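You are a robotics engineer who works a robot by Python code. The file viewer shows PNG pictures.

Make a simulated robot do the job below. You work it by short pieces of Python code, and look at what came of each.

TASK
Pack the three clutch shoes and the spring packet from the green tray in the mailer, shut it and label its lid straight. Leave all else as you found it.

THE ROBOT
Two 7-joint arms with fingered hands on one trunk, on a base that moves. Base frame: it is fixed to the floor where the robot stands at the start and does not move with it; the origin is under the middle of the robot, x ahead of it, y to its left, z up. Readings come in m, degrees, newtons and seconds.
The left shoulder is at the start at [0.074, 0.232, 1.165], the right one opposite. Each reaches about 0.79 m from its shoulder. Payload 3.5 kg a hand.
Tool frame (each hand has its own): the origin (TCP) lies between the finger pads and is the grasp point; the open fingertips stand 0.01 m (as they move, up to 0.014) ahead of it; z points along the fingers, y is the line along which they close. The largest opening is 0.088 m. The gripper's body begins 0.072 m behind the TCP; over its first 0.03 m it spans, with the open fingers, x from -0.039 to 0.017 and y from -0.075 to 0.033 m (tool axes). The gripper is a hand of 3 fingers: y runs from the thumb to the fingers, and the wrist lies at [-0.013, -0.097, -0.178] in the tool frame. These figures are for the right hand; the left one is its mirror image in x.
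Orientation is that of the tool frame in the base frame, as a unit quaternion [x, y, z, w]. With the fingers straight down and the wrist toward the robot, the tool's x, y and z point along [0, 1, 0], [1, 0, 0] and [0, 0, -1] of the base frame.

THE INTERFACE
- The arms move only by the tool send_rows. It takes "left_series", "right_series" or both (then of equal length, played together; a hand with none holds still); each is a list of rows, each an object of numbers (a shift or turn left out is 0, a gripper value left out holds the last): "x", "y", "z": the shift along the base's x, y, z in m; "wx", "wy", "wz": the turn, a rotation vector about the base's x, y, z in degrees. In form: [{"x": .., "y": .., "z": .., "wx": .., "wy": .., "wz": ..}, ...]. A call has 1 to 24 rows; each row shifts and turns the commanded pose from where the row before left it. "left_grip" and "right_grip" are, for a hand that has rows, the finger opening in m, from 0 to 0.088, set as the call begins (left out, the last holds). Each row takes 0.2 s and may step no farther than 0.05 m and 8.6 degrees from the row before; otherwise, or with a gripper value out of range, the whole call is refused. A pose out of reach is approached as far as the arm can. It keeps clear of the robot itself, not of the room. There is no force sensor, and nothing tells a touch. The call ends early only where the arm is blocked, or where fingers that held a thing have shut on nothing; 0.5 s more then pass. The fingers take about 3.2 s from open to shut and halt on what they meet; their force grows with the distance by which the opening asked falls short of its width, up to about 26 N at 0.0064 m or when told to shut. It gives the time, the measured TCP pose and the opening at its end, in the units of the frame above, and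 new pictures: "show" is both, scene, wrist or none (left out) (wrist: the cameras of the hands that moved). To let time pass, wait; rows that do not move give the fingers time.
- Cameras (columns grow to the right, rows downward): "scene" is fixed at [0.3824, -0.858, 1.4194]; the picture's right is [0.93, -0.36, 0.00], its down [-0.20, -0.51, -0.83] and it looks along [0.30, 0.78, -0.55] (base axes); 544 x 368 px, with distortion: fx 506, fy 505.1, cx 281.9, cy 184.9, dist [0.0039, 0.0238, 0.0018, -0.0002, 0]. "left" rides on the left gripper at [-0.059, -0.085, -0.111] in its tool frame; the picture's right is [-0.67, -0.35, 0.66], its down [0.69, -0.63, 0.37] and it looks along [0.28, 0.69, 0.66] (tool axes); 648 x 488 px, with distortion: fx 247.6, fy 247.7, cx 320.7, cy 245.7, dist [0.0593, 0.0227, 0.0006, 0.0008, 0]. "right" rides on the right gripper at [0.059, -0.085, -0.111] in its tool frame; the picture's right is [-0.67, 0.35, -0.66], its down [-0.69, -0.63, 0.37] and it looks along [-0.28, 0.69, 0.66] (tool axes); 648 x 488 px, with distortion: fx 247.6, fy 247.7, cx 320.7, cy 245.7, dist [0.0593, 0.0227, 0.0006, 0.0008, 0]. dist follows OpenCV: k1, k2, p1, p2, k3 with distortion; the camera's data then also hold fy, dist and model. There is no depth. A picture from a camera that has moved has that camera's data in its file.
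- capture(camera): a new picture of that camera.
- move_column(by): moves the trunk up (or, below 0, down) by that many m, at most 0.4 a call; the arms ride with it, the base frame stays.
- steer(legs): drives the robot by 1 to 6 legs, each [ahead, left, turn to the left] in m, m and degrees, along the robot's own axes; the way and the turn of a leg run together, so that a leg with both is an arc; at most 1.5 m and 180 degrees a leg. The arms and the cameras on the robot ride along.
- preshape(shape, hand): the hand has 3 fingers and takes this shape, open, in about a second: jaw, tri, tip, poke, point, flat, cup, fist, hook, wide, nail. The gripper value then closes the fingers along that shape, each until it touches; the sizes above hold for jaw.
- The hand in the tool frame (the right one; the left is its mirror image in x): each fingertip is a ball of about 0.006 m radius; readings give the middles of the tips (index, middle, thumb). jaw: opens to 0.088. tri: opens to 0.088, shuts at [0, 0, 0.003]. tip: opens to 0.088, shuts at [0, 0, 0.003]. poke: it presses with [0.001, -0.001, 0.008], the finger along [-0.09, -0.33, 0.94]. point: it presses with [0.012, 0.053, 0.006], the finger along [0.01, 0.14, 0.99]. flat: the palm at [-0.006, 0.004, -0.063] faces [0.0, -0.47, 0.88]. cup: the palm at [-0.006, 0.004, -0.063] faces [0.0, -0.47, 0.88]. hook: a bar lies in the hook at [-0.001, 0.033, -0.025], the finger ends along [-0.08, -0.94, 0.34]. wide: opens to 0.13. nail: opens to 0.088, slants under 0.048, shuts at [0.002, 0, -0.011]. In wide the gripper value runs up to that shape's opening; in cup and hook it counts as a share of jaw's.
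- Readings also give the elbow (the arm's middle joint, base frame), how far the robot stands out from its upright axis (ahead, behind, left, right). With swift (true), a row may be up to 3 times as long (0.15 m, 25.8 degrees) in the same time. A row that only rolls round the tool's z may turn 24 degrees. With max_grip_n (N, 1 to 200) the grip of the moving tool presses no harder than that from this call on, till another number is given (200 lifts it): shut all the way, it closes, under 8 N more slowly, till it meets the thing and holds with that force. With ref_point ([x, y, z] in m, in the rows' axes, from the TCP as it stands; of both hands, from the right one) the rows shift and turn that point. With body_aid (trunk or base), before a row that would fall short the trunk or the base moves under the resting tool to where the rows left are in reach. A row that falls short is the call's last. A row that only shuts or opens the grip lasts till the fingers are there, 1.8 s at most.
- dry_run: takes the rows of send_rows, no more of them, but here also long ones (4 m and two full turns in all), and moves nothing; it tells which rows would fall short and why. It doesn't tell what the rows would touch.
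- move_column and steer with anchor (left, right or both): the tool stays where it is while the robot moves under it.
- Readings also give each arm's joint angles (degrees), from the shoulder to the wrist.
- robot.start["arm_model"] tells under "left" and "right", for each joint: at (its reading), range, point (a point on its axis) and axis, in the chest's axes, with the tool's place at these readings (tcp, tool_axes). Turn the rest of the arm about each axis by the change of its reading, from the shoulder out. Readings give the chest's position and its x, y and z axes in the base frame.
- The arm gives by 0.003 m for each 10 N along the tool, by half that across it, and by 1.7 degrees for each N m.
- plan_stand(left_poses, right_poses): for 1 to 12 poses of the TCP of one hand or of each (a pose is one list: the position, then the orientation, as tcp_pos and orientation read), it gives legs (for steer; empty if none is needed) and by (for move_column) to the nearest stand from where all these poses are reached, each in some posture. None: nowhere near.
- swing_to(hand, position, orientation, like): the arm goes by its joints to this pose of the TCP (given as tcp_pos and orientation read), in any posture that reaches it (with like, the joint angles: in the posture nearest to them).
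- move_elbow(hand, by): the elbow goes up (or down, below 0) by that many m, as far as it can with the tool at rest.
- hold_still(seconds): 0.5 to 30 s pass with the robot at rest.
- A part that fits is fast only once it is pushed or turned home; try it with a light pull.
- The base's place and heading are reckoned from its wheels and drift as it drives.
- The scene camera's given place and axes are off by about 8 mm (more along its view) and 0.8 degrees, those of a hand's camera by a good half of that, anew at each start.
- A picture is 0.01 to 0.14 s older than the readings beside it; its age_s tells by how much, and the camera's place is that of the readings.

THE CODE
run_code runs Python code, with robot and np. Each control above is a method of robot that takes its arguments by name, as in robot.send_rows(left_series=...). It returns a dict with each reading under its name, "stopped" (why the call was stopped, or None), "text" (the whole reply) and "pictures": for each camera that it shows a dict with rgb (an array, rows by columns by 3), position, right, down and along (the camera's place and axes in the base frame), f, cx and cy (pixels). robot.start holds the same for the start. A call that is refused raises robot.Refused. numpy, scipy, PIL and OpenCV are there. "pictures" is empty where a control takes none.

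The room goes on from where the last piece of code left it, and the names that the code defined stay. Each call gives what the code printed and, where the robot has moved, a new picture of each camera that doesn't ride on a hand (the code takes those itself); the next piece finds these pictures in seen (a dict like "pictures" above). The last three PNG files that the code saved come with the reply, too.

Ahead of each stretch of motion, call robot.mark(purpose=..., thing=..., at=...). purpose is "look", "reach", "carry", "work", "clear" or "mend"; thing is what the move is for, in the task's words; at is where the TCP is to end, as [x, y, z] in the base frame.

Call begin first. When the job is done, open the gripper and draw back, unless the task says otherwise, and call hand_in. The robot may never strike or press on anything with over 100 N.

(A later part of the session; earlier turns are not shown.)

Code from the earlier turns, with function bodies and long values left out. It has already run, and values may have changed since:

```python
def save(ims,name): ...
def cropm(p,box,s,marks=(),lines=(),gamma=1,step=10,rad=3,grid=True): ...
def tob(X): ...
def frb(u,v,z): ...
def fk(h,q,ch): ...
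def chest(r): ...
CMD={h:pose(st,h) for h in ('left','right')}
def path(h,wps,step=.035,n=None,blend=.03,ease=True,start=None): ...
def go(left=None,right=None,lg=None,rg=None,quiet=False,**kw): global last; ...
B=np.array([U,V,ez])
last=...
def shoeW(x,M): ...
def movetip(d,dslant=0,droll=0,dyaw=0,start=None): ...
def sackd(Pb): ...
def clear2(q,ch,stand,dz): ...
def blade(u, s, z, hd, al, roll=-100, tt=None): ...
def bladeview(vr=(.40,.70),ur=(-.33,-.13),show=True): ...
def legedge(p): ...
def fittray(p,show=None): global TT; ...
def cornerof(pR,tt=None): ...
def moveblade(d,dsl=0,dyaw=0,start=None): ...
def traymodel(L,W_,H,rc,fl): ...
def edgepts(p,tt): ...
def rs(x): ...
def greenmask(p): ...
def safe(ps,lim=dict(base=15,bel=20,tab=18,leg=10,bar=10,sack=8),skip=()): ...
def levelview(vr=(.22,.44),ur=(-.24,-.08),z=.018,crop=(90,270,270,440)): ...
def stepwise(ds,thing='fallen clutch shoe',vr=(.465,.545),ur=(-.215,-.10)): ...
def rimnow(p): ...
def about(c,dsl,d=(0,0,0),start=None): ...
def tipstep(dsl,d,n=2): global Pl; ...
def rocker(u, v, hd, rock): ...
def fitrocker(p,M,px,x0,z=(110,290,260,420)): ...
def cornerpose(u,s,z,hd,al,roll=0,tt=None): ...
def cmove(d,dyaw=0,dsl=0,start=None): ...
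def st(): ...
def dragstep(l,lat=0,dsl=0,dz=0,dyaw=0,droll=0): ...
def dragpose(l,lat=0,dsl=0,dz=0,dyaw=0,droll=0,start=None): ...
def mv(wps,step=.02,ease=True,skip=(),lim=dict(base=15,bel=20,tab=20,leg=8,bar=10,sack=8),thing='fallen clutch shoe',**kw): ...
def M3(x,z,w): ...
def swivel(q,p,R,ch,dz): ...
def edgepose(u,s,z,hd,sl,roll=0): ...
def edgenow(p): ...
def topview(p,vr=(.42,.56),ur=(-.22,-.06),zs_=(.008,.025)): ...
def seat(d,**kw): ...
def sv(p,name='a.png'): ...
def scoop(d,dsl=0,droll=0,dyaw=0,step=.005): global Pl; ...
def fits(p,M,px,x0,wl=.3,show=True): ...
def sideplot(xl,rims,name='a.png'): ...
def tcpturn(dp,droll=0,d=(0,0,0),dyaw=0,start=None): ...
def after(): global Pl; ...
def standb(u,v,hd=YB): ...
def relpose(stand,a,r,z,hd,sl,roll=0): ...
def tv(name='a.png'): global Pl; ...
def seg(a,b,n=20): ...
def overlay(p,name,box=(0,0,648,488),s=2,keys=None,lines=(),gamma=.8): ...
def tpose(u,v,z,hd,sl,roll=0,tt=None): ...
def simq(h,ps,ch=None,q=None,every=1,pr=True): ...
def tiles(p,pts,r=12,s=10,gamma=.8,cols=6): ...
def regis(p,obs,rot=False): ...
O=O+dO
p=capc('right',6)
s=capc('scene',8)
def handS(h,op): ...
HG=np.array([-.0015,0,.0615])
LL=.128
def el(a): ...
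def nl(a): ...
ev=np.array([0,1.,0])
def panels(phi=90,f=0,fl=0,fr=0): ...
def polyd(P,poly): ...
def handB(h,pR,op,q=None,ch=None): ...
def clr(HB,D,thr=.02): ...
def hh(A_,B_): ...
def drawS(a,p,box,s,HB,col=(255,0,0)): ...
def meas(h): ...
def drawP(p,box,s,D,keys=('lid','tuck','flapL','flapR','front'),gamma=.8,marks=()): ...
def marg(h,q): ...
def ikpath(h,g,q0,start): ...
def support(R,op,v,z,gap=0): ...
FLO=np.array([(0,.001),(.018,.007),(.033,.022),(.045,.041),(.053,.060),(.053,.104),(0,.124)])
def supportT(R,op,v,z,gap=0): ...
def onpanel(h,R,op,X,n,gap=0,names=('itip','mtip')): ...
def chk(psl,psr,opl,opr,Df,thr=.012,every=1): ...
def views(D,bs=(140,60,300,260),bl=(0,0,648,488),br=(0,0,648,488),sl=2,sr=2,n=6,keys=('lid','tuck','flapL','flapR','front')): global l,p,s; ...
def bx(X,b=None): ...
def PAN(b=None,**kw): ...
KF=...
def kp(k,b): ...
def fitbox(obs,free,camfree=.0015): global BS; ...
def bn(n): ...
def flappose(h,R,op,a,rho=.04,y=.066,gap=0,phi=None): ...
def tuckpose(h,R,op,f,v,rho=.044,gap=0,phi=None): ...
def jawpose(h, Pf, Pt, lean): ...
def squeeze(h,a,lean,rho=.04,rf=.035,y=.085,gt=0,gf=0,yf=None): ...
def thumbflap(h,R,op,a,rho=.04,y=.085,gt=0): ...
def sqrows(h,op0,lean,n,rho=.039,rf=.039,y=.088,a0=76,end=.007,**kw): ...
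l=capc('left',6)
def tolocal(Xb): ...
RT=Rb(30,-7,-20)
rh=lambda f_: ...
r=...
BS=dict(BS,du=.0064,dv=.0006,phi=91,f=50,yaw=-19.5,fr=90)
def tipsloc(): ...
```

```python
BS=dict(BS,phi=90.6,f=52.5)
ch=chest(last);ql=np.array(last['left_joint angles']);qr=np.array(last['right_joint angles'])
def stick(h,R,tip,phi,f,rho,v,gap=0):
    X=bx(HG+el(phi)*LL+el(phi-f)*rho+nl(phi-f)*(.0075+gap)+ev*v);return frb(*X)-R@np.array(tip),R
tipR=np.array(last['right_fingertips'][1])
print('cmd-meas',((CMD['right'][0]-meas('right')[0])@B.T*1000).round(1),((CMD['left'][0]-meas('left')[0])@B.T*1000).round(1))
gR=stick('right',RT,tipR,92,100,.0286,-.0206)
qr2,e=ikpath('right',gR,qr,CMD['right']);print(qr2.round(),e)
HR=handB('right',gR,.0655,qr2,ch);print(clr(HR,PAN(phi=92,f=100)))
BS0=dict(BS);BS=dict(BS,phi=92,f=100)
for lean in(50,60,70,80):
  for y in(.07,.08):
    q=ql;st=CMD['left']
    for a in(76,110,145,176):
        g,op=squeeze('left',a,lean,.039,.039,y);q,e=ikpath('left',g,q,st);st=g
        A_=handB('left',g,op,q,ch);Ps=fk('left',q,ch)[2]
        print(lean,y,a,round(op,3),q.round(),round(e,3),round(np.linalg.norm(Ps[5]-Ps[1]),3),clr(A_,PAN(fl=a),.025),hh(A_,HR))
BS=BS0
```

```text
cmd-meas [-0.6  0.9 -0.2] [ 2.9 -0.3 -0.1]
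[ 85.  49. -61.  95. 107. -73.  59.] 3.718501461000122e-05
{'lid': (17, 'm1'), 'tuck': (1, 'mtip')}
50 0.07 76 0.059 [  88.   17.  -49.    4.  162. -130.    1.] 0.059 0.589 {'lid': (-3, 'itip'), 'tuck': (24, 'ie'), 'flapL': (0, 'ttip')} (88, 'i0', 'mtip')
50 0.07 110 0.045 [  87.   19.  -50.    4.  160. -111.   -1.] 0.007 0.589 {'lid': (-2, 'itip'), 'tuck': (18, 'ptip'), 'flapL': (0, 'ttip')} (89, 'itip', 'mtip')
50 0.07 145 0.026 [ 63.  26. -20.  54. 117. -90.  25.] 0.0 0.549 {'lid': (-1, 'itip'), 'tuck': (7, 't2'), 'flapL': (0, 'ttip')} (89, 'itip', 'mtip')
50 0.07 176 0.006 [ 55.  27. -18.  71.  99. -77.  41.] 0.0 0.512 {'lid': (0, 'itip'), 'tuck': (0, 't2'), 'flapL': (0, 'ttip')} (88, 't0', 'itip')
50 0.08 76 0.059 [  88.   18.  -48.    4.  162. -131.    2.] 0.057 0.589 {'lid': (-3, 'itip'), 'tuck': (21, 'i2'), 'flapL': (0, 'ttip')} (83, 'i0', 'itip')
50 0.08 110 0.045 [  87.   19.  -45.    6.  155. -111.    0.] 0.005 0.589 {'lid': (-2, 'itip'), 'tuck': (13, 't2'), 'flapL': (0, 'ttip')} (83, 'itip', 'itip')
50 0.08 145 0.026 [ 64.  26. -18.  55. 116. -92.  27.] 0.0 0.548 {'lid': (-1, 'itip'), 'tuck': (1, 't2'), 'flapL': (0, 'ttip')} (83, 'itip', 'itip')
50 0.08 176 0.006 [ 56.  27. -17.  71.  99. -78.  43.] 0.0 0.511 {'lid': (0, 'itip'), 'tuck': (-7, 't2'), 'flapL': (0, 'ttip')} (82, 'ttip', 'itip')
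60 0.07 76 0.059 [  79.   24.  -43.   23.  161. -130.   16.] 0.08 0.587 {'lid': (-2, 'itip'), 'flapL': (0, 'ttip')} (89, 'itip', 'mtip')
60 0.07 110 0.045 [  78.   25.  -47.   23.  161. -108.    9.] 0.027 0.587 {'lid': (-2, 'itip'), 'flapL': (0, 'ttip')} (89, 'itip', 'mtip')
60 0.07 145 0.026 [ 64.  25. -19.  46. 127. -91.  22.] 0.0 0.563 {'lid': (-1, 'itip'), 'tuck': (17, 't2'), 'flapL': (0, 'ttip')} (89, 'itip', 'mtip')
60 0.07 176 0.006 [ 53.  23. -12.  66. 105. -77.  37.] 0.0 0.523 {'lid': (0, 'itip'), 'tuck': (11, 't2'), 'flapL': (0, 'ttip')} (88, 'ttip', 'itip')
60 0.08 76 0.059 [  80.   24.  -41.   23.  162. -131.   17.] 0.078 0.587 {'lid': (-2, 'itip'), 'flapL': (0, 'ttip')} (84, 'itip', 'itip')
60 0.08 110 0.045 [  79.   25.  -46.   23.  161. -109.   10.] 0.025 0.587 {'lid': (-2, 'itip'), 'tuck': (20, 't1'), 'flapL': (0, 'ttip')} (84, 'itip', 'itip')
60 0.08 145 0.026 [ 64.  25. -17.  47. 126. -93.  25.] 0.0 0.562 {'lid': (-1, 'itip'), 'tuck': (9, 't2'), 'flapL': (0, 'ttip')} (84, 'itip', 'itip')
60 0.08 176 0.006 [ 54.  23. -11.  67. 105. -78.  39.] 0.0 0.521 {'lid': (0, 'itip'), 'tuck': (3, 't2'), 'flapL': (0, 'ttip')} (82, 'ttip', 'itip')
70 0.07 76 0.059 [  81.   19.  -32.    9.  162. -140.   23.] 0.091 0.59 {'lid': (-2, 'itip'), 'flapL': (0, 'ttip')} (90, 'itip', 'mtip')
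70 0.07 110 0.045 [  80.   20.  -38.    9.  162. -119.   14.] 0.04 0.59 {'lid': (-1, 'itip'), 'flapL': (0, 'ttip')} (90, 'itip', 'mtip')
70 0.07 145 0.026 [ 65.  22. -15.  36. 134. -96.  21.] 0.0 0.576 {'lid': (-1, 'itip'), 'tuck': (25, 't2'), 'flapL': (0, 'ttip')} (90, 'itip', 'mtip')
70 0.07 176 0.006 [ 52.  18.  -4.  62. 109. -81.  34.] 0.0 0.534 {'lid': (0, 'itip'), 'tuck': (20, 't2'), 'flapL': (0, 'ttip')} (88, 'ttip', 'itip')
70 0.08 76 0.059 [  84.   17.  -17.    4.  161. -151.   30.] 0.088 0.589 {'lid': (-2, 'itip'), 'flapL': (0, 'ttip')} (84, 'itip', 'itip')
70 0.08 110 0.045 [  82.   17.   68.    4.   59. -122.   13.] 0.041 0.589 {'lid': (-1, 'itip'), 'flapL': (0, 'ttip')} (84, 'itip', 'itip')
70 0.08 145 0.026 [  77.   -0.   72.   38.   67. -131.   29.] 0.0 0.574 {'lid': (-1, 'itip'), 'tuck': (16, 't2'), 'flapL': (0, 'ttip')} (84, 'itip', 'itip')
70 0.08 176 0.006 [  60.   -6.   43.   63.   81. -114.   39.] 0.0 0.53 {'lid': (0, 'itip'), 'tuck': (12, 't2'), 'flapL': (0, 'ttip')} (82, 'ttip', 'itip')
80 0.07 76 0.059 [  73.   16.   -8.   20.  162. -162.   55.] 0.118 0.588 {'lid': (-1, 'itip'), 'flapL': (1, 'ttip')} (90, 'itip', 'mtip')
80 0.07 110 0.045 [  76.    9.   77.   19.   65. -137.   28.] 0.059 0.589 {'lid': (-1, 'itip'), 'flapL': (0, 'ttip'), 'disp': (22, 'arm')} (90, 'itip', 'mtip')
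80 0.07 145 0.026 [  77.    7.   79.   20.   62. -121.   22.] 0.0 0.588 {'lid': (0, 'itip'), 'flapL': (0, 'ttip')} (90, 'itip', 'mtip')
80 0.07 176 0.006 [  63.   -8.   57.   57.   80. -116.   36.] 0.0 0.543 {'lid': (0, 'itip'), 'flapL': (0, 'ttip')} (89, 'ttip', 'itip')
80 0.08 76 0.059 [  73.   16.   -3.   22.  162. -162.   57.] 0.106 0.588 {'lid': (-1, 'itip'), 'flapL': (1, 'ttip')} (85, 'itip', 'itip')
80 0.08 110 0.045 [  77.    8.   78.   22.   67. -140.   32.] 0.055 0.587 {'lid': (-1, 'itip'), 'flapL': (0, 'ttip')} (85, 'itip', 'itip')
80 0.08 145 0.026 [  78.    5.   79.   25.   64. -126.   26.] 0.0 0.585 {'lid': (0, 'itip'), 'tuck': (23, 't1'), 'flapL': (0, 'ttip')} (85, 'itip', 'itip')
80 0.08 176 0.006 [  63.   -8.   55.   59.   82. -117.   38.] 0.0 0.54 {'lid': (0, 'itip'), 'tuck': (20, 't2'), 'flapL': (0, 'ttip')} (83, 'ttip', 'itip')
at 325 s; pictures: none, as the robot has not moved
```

```python
Fs=[58,65,72,78,84,90,95,99,102]
Ph=[90.6,90.6,90.8,91.1,91.4,91.7,92,92,92]
rho0=.0334
psr=[stick('right',RT,tipR,ph,f,rho0-.006*np.radians(38.9-(ph-f)),-.0206) for f,ph in zip(Fs,Ph)]
g0=stick('right',RT,tipR,90.6,51.7,rho0,-.0206);print(((g0[0]-CMD['right'][0])@B.T*1000).round(1))
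offs=[(0,0),(0,0),(-.002,-.001),(-.010,-.006),(-.03,-.011),(-.058,-.013),(-.08,-.012),(-.095,-.008),(-.10,-.003)]
pL,RL=CMD['left']
psl=[(pL+bn(np.array([a,0,b]))@B,RL) for a,b in offs]
chk(psl,psr,.088,.0655,lambda i:PAN(phi=Ph[i],f=Fs[i]))
print([tuple((tob(g[0])*1000).round(1)) for g in [CMD['right']]+psr])
```

```text
[ 0.8 -1.1  0.4]
0 L {'lid': (-2, 'mtip'), 'tuck': (9, 'mtip')} R {'tuck': (0, 'itip')} hh (19, 'm2', 'mtip') 0.0
1 L {'lid': (-2, 'mtip'), 'tuck': (9, 'mtip')} R {'tuck': (1, 'mtip')} hh (15, 'm2', 'mtip') 0.0
2 L {'lid': (1, 'mtip'), 'tuck': (9, 'm2')} R {'tuck': (1, 'mtip')} hh (13, 'm2', 'mtip') 0.0
3 L {'lid': (9, 'mtip')} R {'tuck': (1, 'mtip')} hh (18, 'm1', 'mtip') 0.0
4 L {} R {'tuck': (1, 'mtip')} hh (28, 'm0', 'mtip') 0.0
5 L {} R {'tuck': (1, 'mtip')} hh (39, 'mtip', 'itip') 0.0
6 L {} R {'tuck': (1, 'mtip')} hh (52, 'mtip', 'itip') 0.0
7 L {} R {'tuck': (1, 'mtip')} hh (61, 'mtip', 'itip') 0.0
8 L {} R {'tuck': (1, 'mtip')} hh (63, 'm1', 'ttip') 0.0
[ 35.  49. -47. 133.   6. -49. -12.] [ 89.  51. -67.  95. 108. -68.  58.]
every row is in reach
[(np.float64(-56.8), np.float64(-24.3), np.float64(227.0)), (np.float64(-58.1), np.float64(-24.8), np.float64(224.5)), (np.float64(-60.1), np.float64(-24.1), np.float64(221.2)), (np.float64(-61.2), np.float64(-23.8), np.float64(217.8)), (np.float64(-61.5), np.float64(-23.7), np.float64(214.8)), (np.float64(-61.5), np.float64(-23.7), np.float64(211.9)), (np.float64(-61.2), np.float64(-23.8), np.float64(208.9)), (np.float64(-60.7), np.float64(-23.9), np.float64(206.5)), (np.float64(-60.6), np.float64(-24.0), np.float64(204.5)), (np.float64(-60.5), np.float64(-24.0), np.float64(203.0))]
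at 325 s; pictures: scene
```

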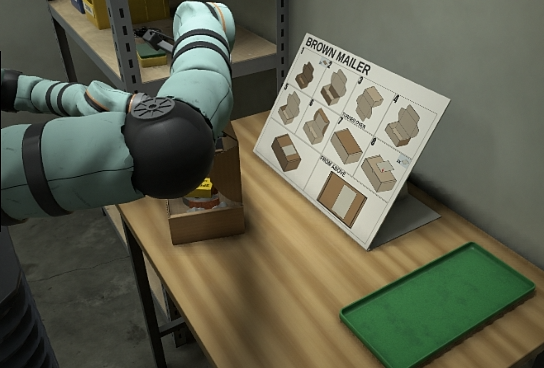

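```python
dR=CMD['right'][0]-g0[0]
psr=[(g[0]+dR,g[1]) for g in psr]
dvs=[0,0,0,0,.003,.01,.022,.036,.045]
psl=[(pL+bn(np.array([a,c,b]))@B,RL) for (a,b),c in zip(offs,dvs)]
robot.mark(purpose='work',thing="mailer's tuck flap",at=psr[-1][0].round(4).tolist())
go(psl,psr)
BS=dict(BS,phi=92,f=95)
views(PAN());tipsloc()
```

```text
t 327.2 stopped None
left [0.4681 0.0719 0.9664] box [-89.2 121.5 162.1] err mm [-1.7  2.1 -0.9] deg [ 0.1 -0.   0.2] open 0.0877 q [31.7, 58.0, -42.2, 132.6, 4.7, -38.8, -10.8] elbow [0.0977, 0.3507, 0.9917]
right [ 0.5235 -0.0646  1.008 ] box [-62.1 -23.2 203.7] err mm [-0.7 -0.5  1.2] deg [-0.  -0.1 -0.2] open 0.0709 q [91.5, 51.7, -70.3, 96.6, 108.7, -65.2, 58.4] elbow [0.4151, -0.4437, 1.1757]
left i [-0.1108  0.0375  0.1569] lid y,n 0.0915 -0.1126 tuck rho,n 0.1153 -0.0265
left m [-0.1084  0.0378  0.1698] lid y,n 0.1045 -0.1107 tuck rho,n 0.1123 -0.0138
left t [-0.1426  0.1317  0.1616] lid y,n 0.0951 -0.1445 tuck rho,n 0.1468 -0.0202
right i [-0.0369 -0.011   0.1968] lid y,n 0.1339 -0.0401 tuck rho,n 0.0394 0.0094
right m [-0.0274 -0.0211  0.1915] lid y,n 0.129 -0.0304 tuck rho,n 0.0302 0.0036
right t [-0.0863 -0.0775  0.2058] lid y,n 0.1413 -0.0898 tuck rho,n 0.0883 0.021
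at 327 s; pictures: scene, a.png, b.png, c.png
```

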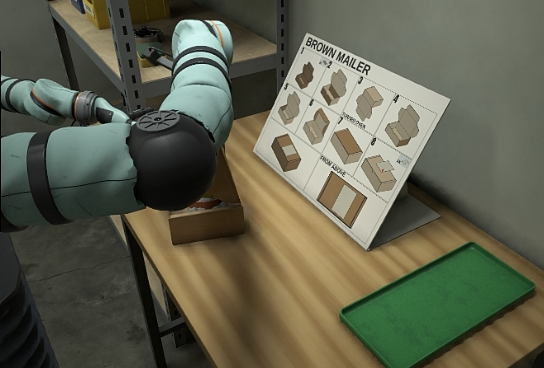

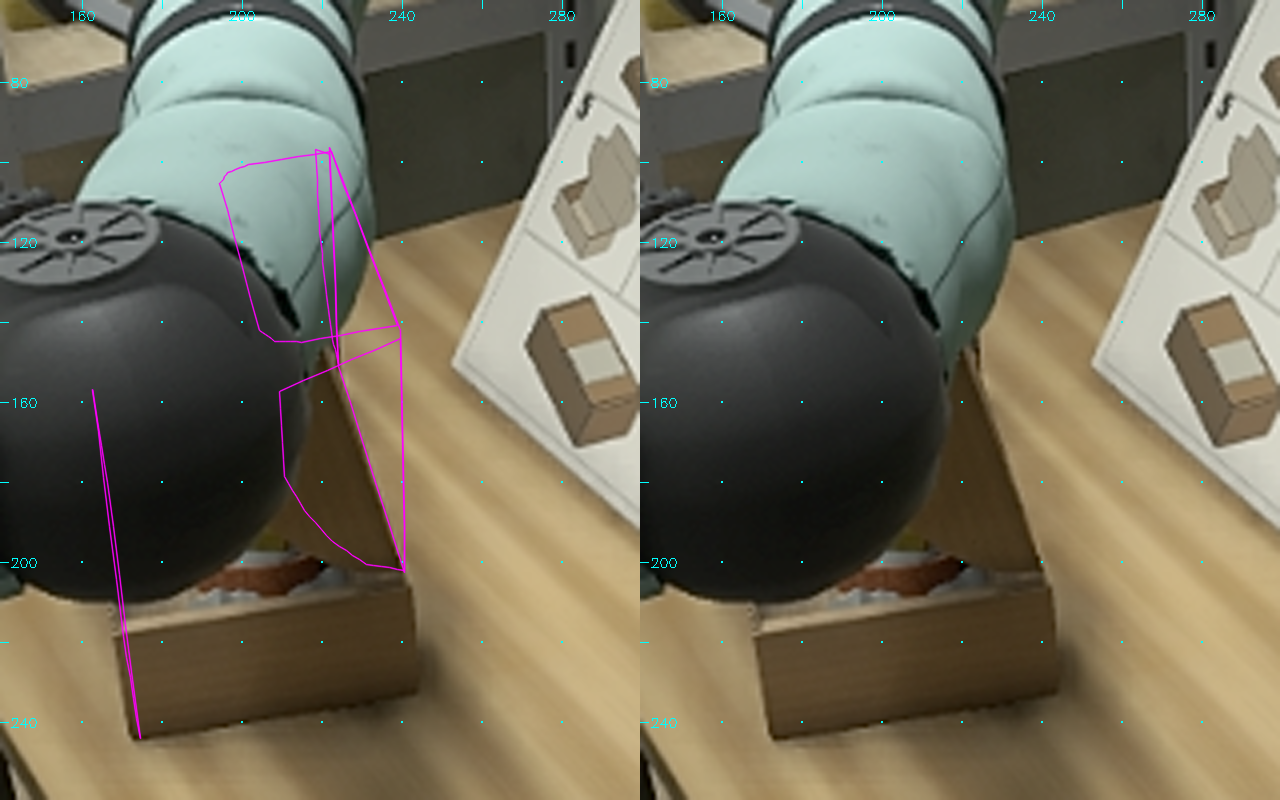

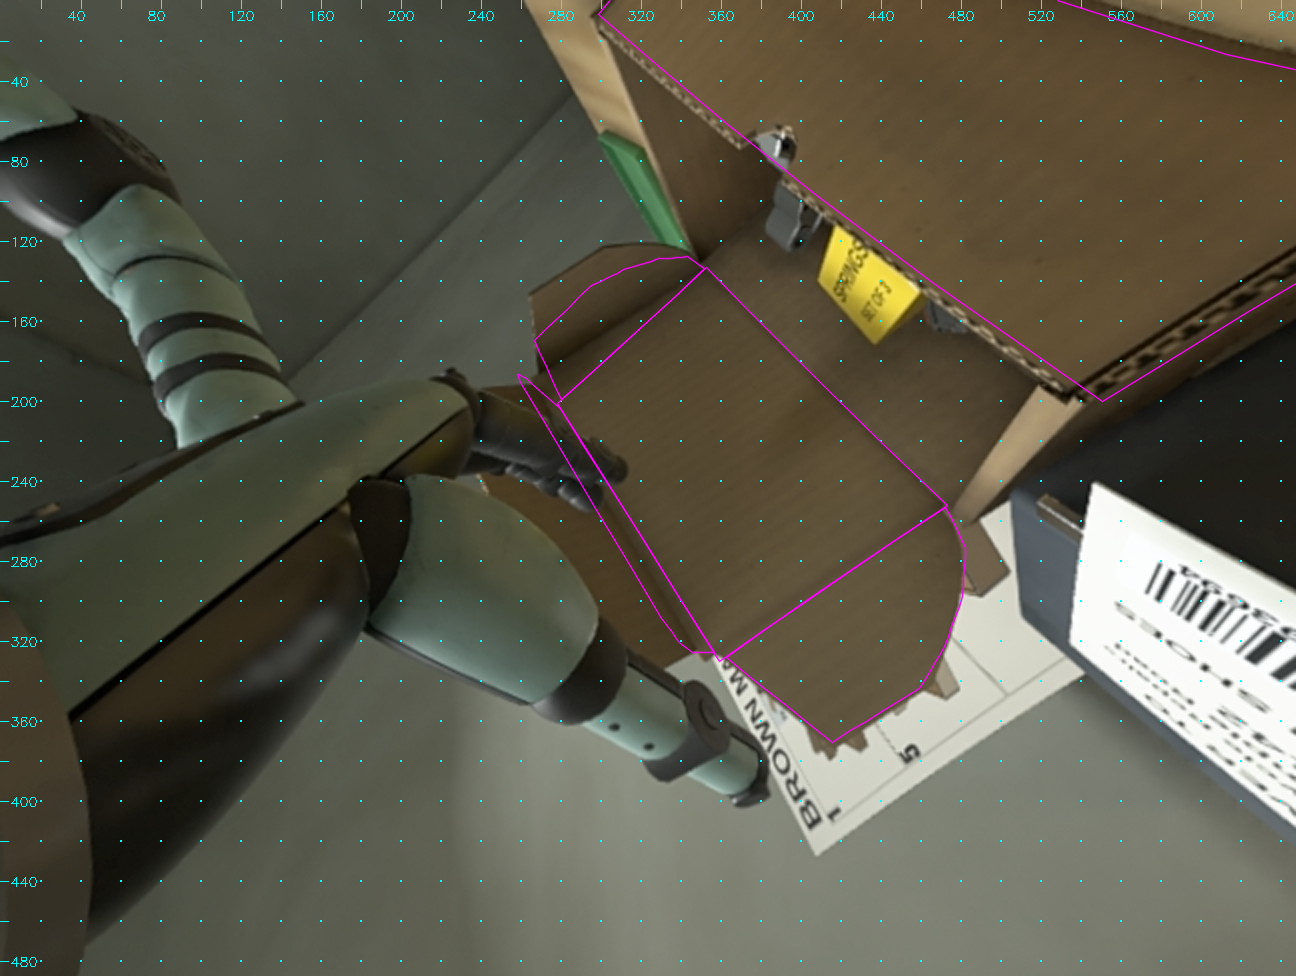

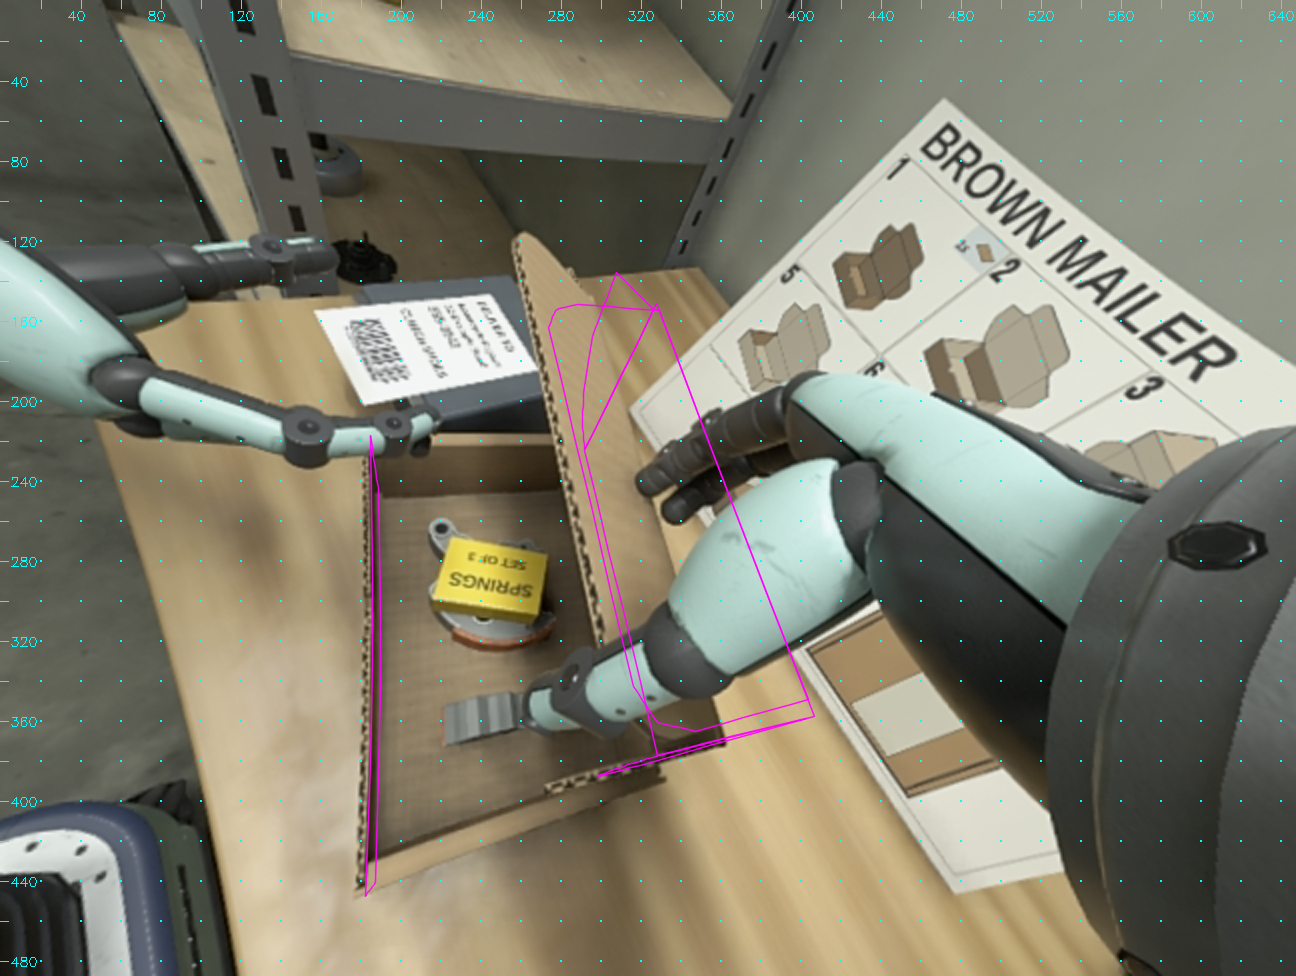

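```python
save([cropm(p,(160,100,400,460),3,step=10,gamma=.7)],'a.png')
save([cropm(l,(220,0,560,260),4,step=10,gamma=.6)],'b.png')
save([cropm(l,(220,180,560,420),4,step=10,gamma=.6)],'c.png')
print(last['text'])
```

```text
clock: 327.2
left_tcp_pos: [0.4681, 0.0719, 0.9664]
left_orientation: [0.762, 0.078, 0.64, -0.066]
left_opening: 0.0877
left_shape: jaw
left_fingertips: [[-0.0049, 0.0496, 0.0022], [0.0082, 0.05, 0.0023], [-0.0005, -0.0498, 0.0005]]
left_joint angles: [31.7, 58.0, -42.2, 132.6, 4.7, -38.8, -10.8]
left_elbow: [0.0977, 0.3507, 0.9917]
right_tcp_pos: [0.5235, -0.0646, 1.008]
right_orientation: [0.396, 0.9, 0.017, -0.182]
right_opening: 0.0709
right_shape: jaw
right_fingertips: [[0.0052, 0.0399, 0.0045], [-0.0096, 0.0389, 0.0049], [0.0005, -0.0433, 0.0032]]
right_joint angles: [91.5, 51.7, -70.3, 96.6, 108.7, -65.2, 58.4]
right_elbow: [0.4151, -0.4437, 1.1757]
left joints allow a turn about the tool's z of: [210.0, -70.0]
right joints allow a turn about the tool's z of: [110.0, -90.0]
trunk travel left (down, up): [-0.22, 0.234]
robot x, y, heading: [0.0064, -0.1453, 11.6]
stands out: [0.592, 0.252, 0.542, 0.433]
chest position: [0.0203, -0.1435, 1.1423]
chest axes: [[0.9693, 0.1968, -0.1477], [-0.199, 0.98, -0.0001], [0.1447, 0.0294, 0.989]]
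at 327 s; pictures: a.png, b.png, c.png
```

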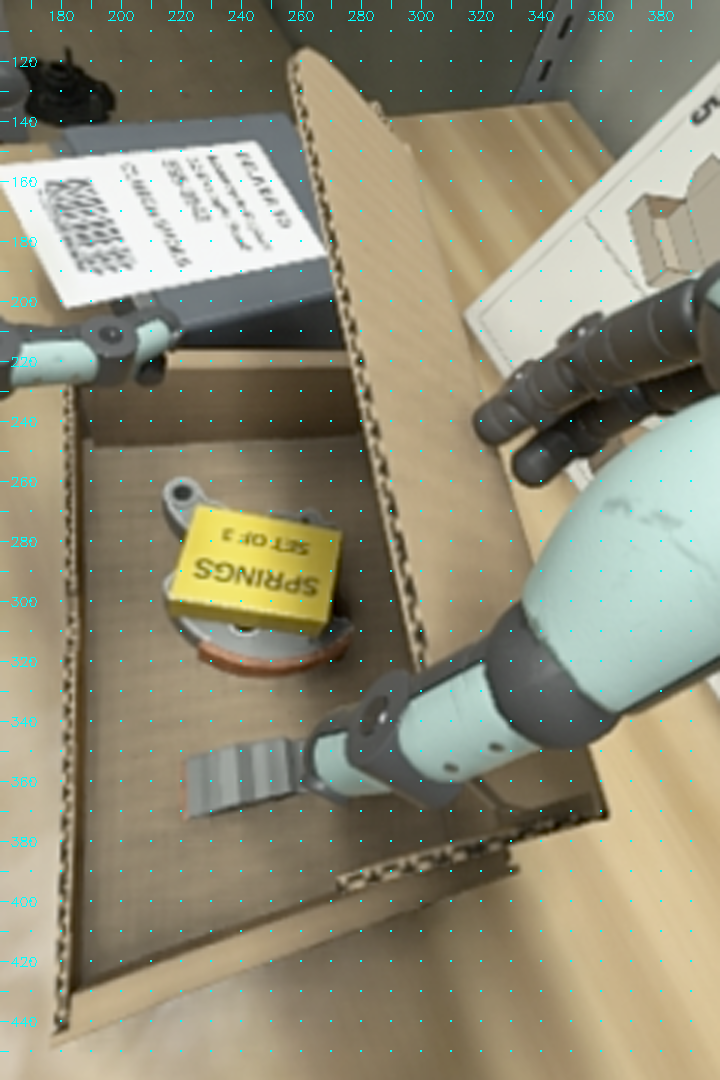

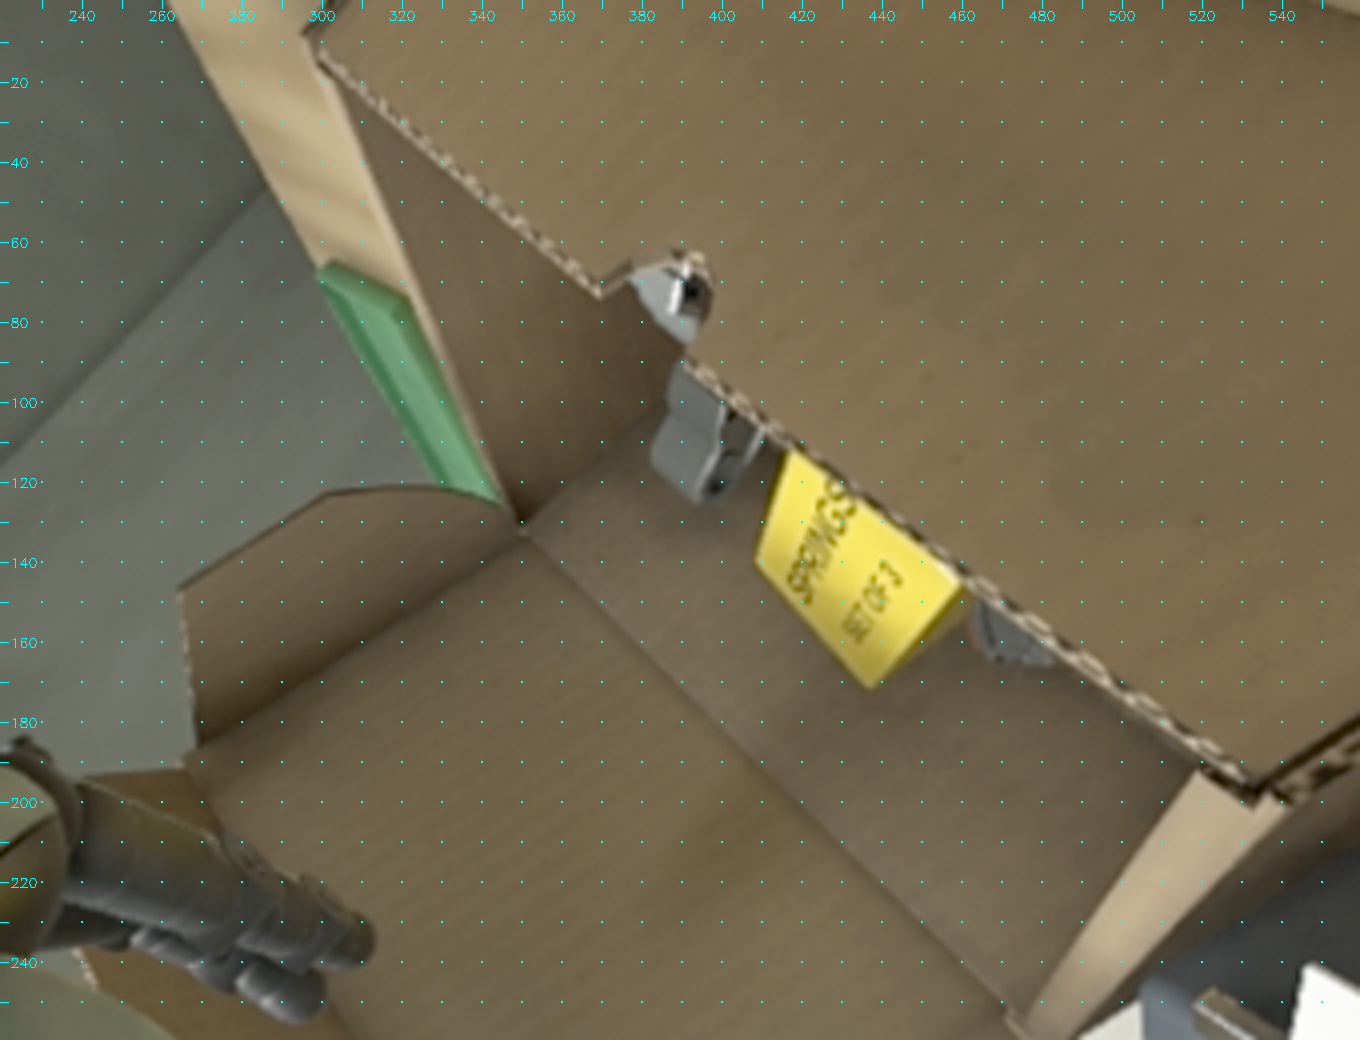

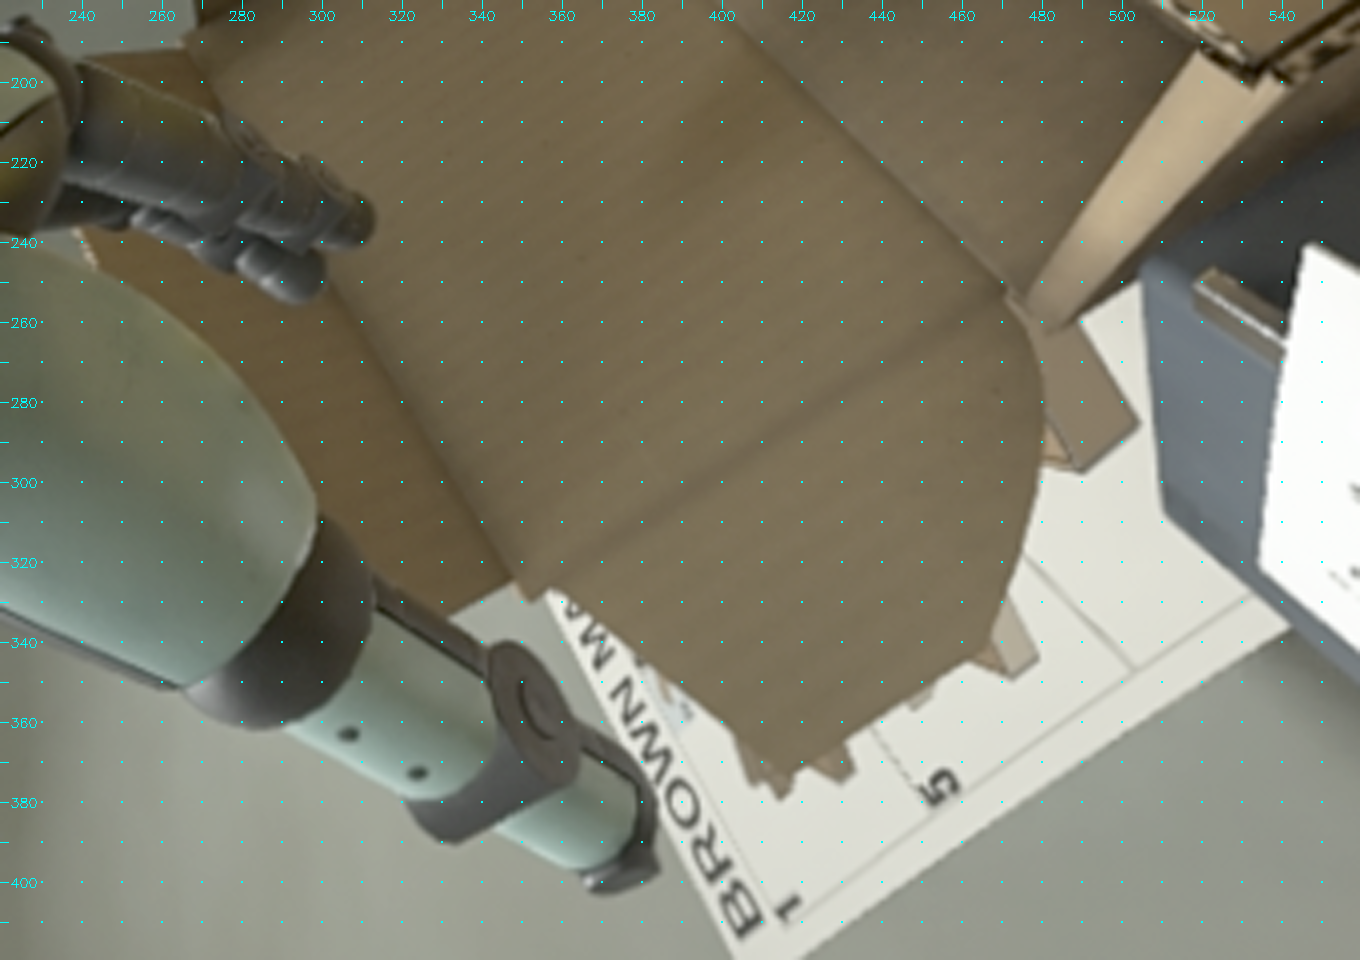

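```python
BS=dict(BS,phi=75,f=35)
fitbox([(p,{'FRt':(177,449),'BRt':(332.5,389),('lid',3):(361.5,371),('lid',2):(295.5,148.5),('tuck',4):(257,121),('tuck',2):(266.5,117),('flapR',5):(272.5,394),'FLf':(191,248.5)}),
 (l,{('flapR',5):(264,147),('flapR',4):(302,122.5),('lid',2):(352,330),('lid',3):(265,188.5),('flapL',0):(471,254),('flapL',4):(467,339),('flapL',5):(417,372),'FLt':(542,201),'FRt':(295,7)}),
 (s,{'FRt':(167.7,217.7),'FRb':(172.5,244),'BRb':(244.3,232.3),'BRt':(243,207)})],['du','dv','yaw','phi','f','fr'])
tipsloc()
save(drawP(l,(0,0,648,488),2,PAN()),'b.png');save(drawP(p,(0,0,648,488),2,PAN()),'c.png')
```

```text
{'du': 0.0058, 'dv': 0.0018, 'yaw': -17.9789, 'phi': 76.8304, 'f': 36.5527, 'fl': 0, 'fr': 91.7344} [ 0.3  0.5  0.8  2.1 -1.6 -0.3 -0.3  0.1  0.1] [ 1.7 -0.6  0.2  2.4 -0.7 -0.  -0.3  0.4 -1.2 -2.9  0.5  2.8  0.6 -0.
 -1.4 -1.2  0.1  0.2  0.3  0.9 -0.7 -1.5  1.5  0.5 -2.   0.6 -0.5 -0.4
 -2.1 -5.7  3.3 -1.7  0.4  2.5 -0.2  2.   0.5  0.8 -0.6 -0.1  1.1  0.4
  0.6  0.1 -0.4  0.1 -0.6 -0.4 -0.3  0.1  0.2]
left i [-0.1106  0.0379  0.1569] lid y,n 0.1177 -0.0845 tuck rho,n 0.0421 -0.074
left m [-0.1082  0.0382  0.1698] lid y,n 0.1297 -0.0792 tuck rho,n 0.0486 -0.0626
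left t [-0.1425  0.132   0.1616] lid y,n 0.1296 -0.1145 tuck rho,n 0.0695 -0.0911
right i [-0.0366 -0.0104  0.1968] lid y,n 0.1397 -0.0033 tuck rho,n 0.0114 0.0043
right m [-0.027  -0.0205  0.1915] lid y,n 0.1324 0.0048 tuck rho,n 0.0007 0.0064
right t [-0.0858 -0.077   0.2058] lid y,n 0.1597 -0.0492 tuck rho,n 0.0548 -0.0206
at 327 s; pictures: b.png, c.png
```

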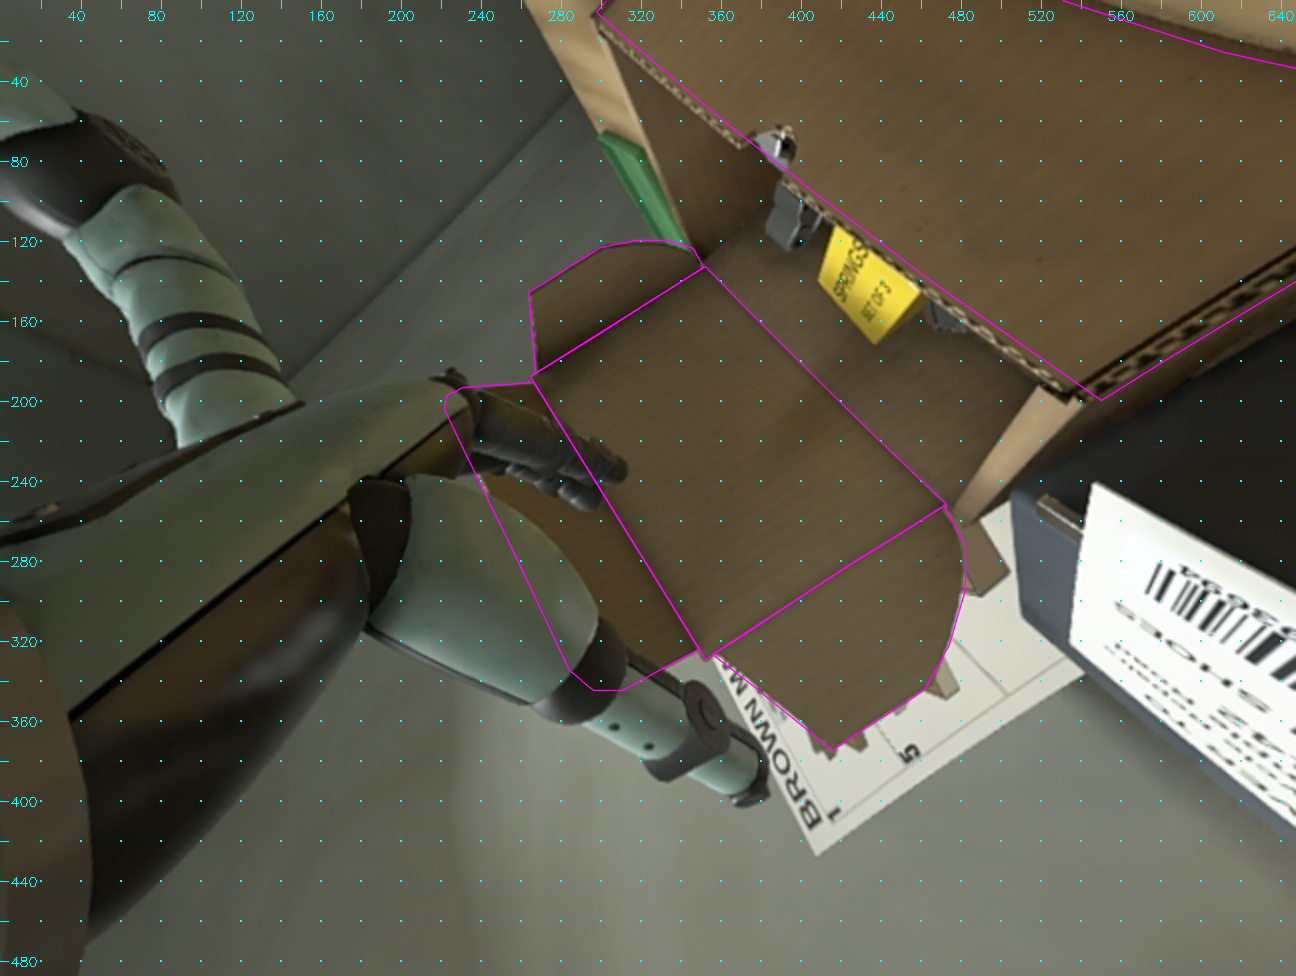

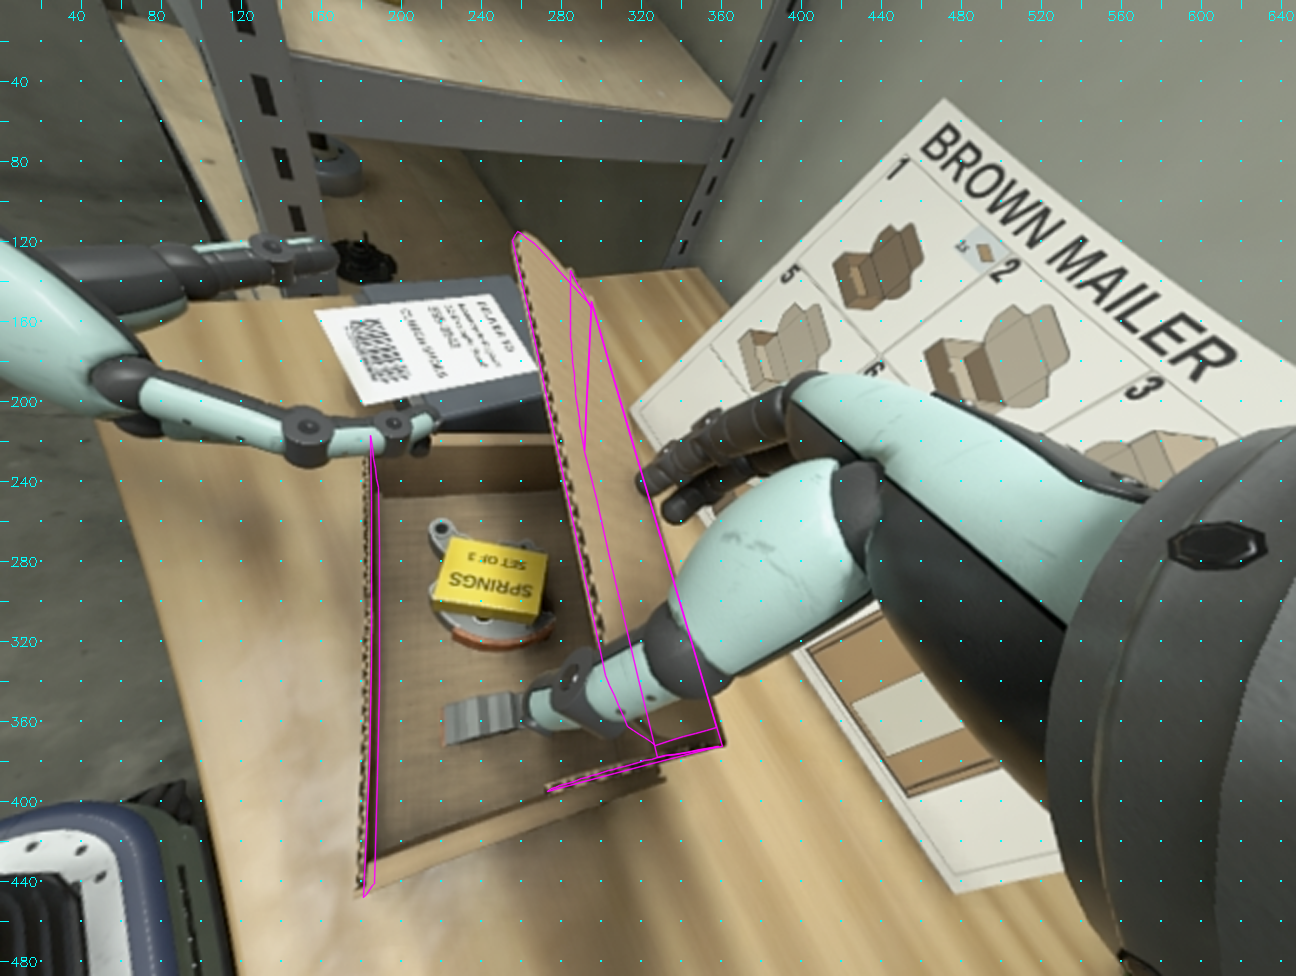

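```python
PH=102;vT=-.015
rh=lambda f:.0455-.0075*np.radians(f-36)
gT=tuckpose('right',RT,.067,36,vT,rho=rh(36),gap=.001,phi=PH)
mid=tuckpose('right',RT,.067,36,vT,rho=.022,gap=.004,phi=95)
tipL=np.array(last['left_fingertips'][1])
def lidtip(R,tip,phi,y,v,n): return frb(*bx(HG+el(phi)*y+nl(phi)*n+ev*v))-R@np.array(tip),R
gL=lidtip(RL,tipL,PH,.099,-.012,-.0065)
psr=path('right',[mid,gT],n=4);psr=psr+[psr[-1]]
psl=path('left',[gL],n=5)
Ph=[83,93,97,97,102]
chk(psl,psr,.088,.067,lambda i:PAN(phi=Ph[i],f=36))
Fs=[44,55,66,77,87,95,101,104]
psr2=[tuckpose('right',RT,.067,f,vT,rho=rh(f),phi=PH) for f in Fs]
chk([gL]*8,psr2,.088,.067,lambda i:PAN(phi=PH,f=Fs[i]))
```

```text
0 L {} R {'lid': (2, 'mtip'), 'tuck': (-3, 'itip')} hh (70, 'mtip', 'itip') 0.0
1 L {} R {'tuck': (-4, 'itip')} hh (63, 'mtip', 'itip') 0.0
2 L {} R {'tuck': (7, 'itip')} hh (63, 'mtip', 'itip') 0.0
3 L {'lid': (3, 'mtip')} R {} hh (61, 'm0', 'mtip') 0.0
4 L {'lid': (-2, 'itip')} R {'tuck': (1, 'itip')} hh (56, 'm1', 'mtip') 0.0
[ 50.  40. -50. 107.   7. -36. -15.] [ 93.  48. -65.  81. 118. -74.  48.]
every row is in reach
0 L {'lid': (-2, 'itip')} R {'tuck': (0, 'itip')} hh (51, 'm1', 'mtip') 0.0
1 L {'lid': (-2, 'itip')} R {'tuck': (0, 'itip')} hh (43, 'm1', 'mtip') 0.0
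2 L {'lid': (-2, 'itip')} R {'tuck': (0, 'itip')} hh (35, 'm2', 'mtip') 0.0
3 L {'lid': (-2, 'itip')} R {'tuck': (0, 'mtip')} hh (27, 'm2', 'mtip') 0.0
4 L {'lid': (-2, 'itip')} R {'tuck': (0, 'mtip')} hh (21, 'm2', 'mtip') 0.0
5 L {'lid': (-2, 'itip'), 'tuck': (10, 'm2')} R {'tuck': (0, 'mtip')} hh (16, 'm2', 'mtip') 0.0
6 L {'lid': (-2, 'itip'), 'tuck': (4, 'm2')} R {'tuck': (0, 'mtip')} hh (13, 'm2', 'mtip') 0.0
7 L {'lid': (-2, 'itip'), 'tuck': (2, 'm2')} R {'tuck': (0, 'mtip')} hh (11, 'm2', 'mtip') 0.0
[ 50.  40. -50. 107.   7. -36. -15.] [ 89.  49. -66.  91. 110. -69.  54.]
every row is in reach
at 327 s; pictures: scene
```

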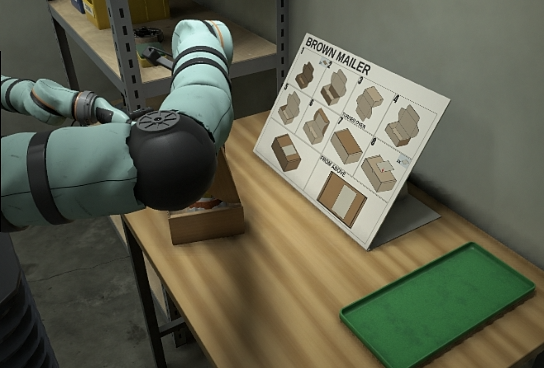

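```python
robot.mark(purpose='mend',thing="mailer's tuck flap",at=gT[0].round(4).tolist())
go(psl,psr)
BS=dict(BS,phi=PH,f=36)
views(PAN());tipsloc()
```

```text
t 328.6 stopped stopped in row 5 (right hand): the held thing left the tool; the commanded pose is now the measured one
left [0.581  0.0091 0.9544] box [  8.9  37.5 150.1] err mm [-1.8  0.7 -1.9] deg [ 0.1 -0.2  0.2] open 0.0866 q [49.0, 40.0, -50.0, 108.1, 6.4, -36.7, -15.1] elbow [0.1962, 0.282, 0.9754]
right [ 0.5725 -0.0701  1.0442] box [-15.2 -38.4 239.9] err mm [ 0.3 -0.3 -1.2] deg [ 0.  -0.1 -0.1] open 0.0573 q [94.4, 49.1, -67.5, 83.0, 118.4, -71.7, 48.8] elbow [0.4179, -0.4262, 1.1871]
clock: 328.6
left_tcp_pos: [0.581, 0.0091, 0.9544]
left_orientation: [0.761, 0.077, 0.641, -0.066]
left_opening: 0.0866
left_shape: jaw
left_fingertips: [[-0.0049, 0.0496, 0.0022], [0.0091, 0.0468, 0.0027], [-0.0005, -0.0498, 0.0005]]
left_joint angles: [49.0, 40.0, -50.0, 108.1, 6.4, -36.7, -15.1]
left_elbow: [0.1962, 0.282, 0.9754]
right_tcp_pos: [0.5725, -0.0701, 1.0442]
right_orientation: [0.395, 0.9, 0.017, -0.182]
right_opening: 0.0573
right_shape: jaw
right_fingertips: [[0.0048, 0.0375, 0.004], [-0.0099, 0.0341, 0.0023], [-0.0005, -0.0352, 0.0031]]
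right_joint angles: [94.4, 49.1, -67.5, 83.0, 118.4, -71.7, 48.8]
right_elbow: [0.4179, -0.4262, 1.1871]
left joints allow a turn about the tool's z of: [290.0, -50.0]
right joints allow a turn about the tool's z of: [110.0, -80.0]
trunk travel left (down, up): [-0.22, 0.234]
robot x, y, heading: [0.0063, -0.1452, 11.6]
stands out: [0.637, 0.252, 0.452, 0.421]
chest position: [0.0228, -0.143, 1.1427]
chest axes: [[0.969, 0.1969, -0.149], [-0.1992, 0.98, -0.0002], [0.146, 0.0298, 0.9888]]
stopped in row 5 (right hand): the held thing left the tool; the commanded pose is now the measured one
Traceback (most recent call last):
  File "code254", line 2, in <module>
    go(psl,psr)
    ~~^^^^^^^^^
  File "code11", line 62, in go
    report(r,hs);print(r['text']);sync(r,hs);raise RuntimeError('stopped')
                                             ^^^^^^^^^^^^^^^^^^^^^^^^^^^^^
RuntimeError: stopped
at 329 s; pictures: scene
```

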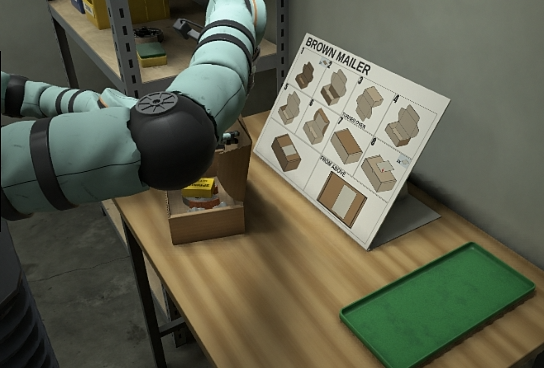

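```python
BS=dict(BS,phi=PH,f=36)
views(PAN());tipsloc();r=robot.capture(camera='right');print(r['right_opening'],r['right_fingertips'],r['left_fingertips'])
```

```text
left i [ 0.0087 -0.0117  0.1448] lid y,n 0.0836 -0.0074 tuck rho,n -0.0316 -0.0321
left m [ 0.0105 -0.0082  0.1586] lid y,n 0.0974 -0.0084 tuck rho,n -0.0198 -0.0248
left t [-0.0232  0.0824  0.1496] lid y,n 0.0817 -0.0395 tuck rho,n -0.0142 -0.0592
right i [ 0.0116 -0.0125  0.2336] lid y,n 0.171 -0.023 tuck rho,n 0.0483 0.0067
right m [ 0.0203 -0.0246  0.2305] lid y,n 0.1699 -0.0139 tuck rho,n 0.042 0.0134
right t [-0.0306 -0.0715  0.2408] lid y,n 0.1694 -0.0657 tuck rho,n 0.0721 -0.0288
Traceback (most recent call last):
  File "code255", line 2, in <module>
    views(PAN());tipsloc();r=robot.capture(camera='right');print(r['right_opening'],r['right_fingertips'],r['left_fingertips'])
                                                                 ~^^^^^^^^^^^^^^^^^
KeyError: 'right_opening'
at 330 s; pictures: a.png, b.png, c.png
```

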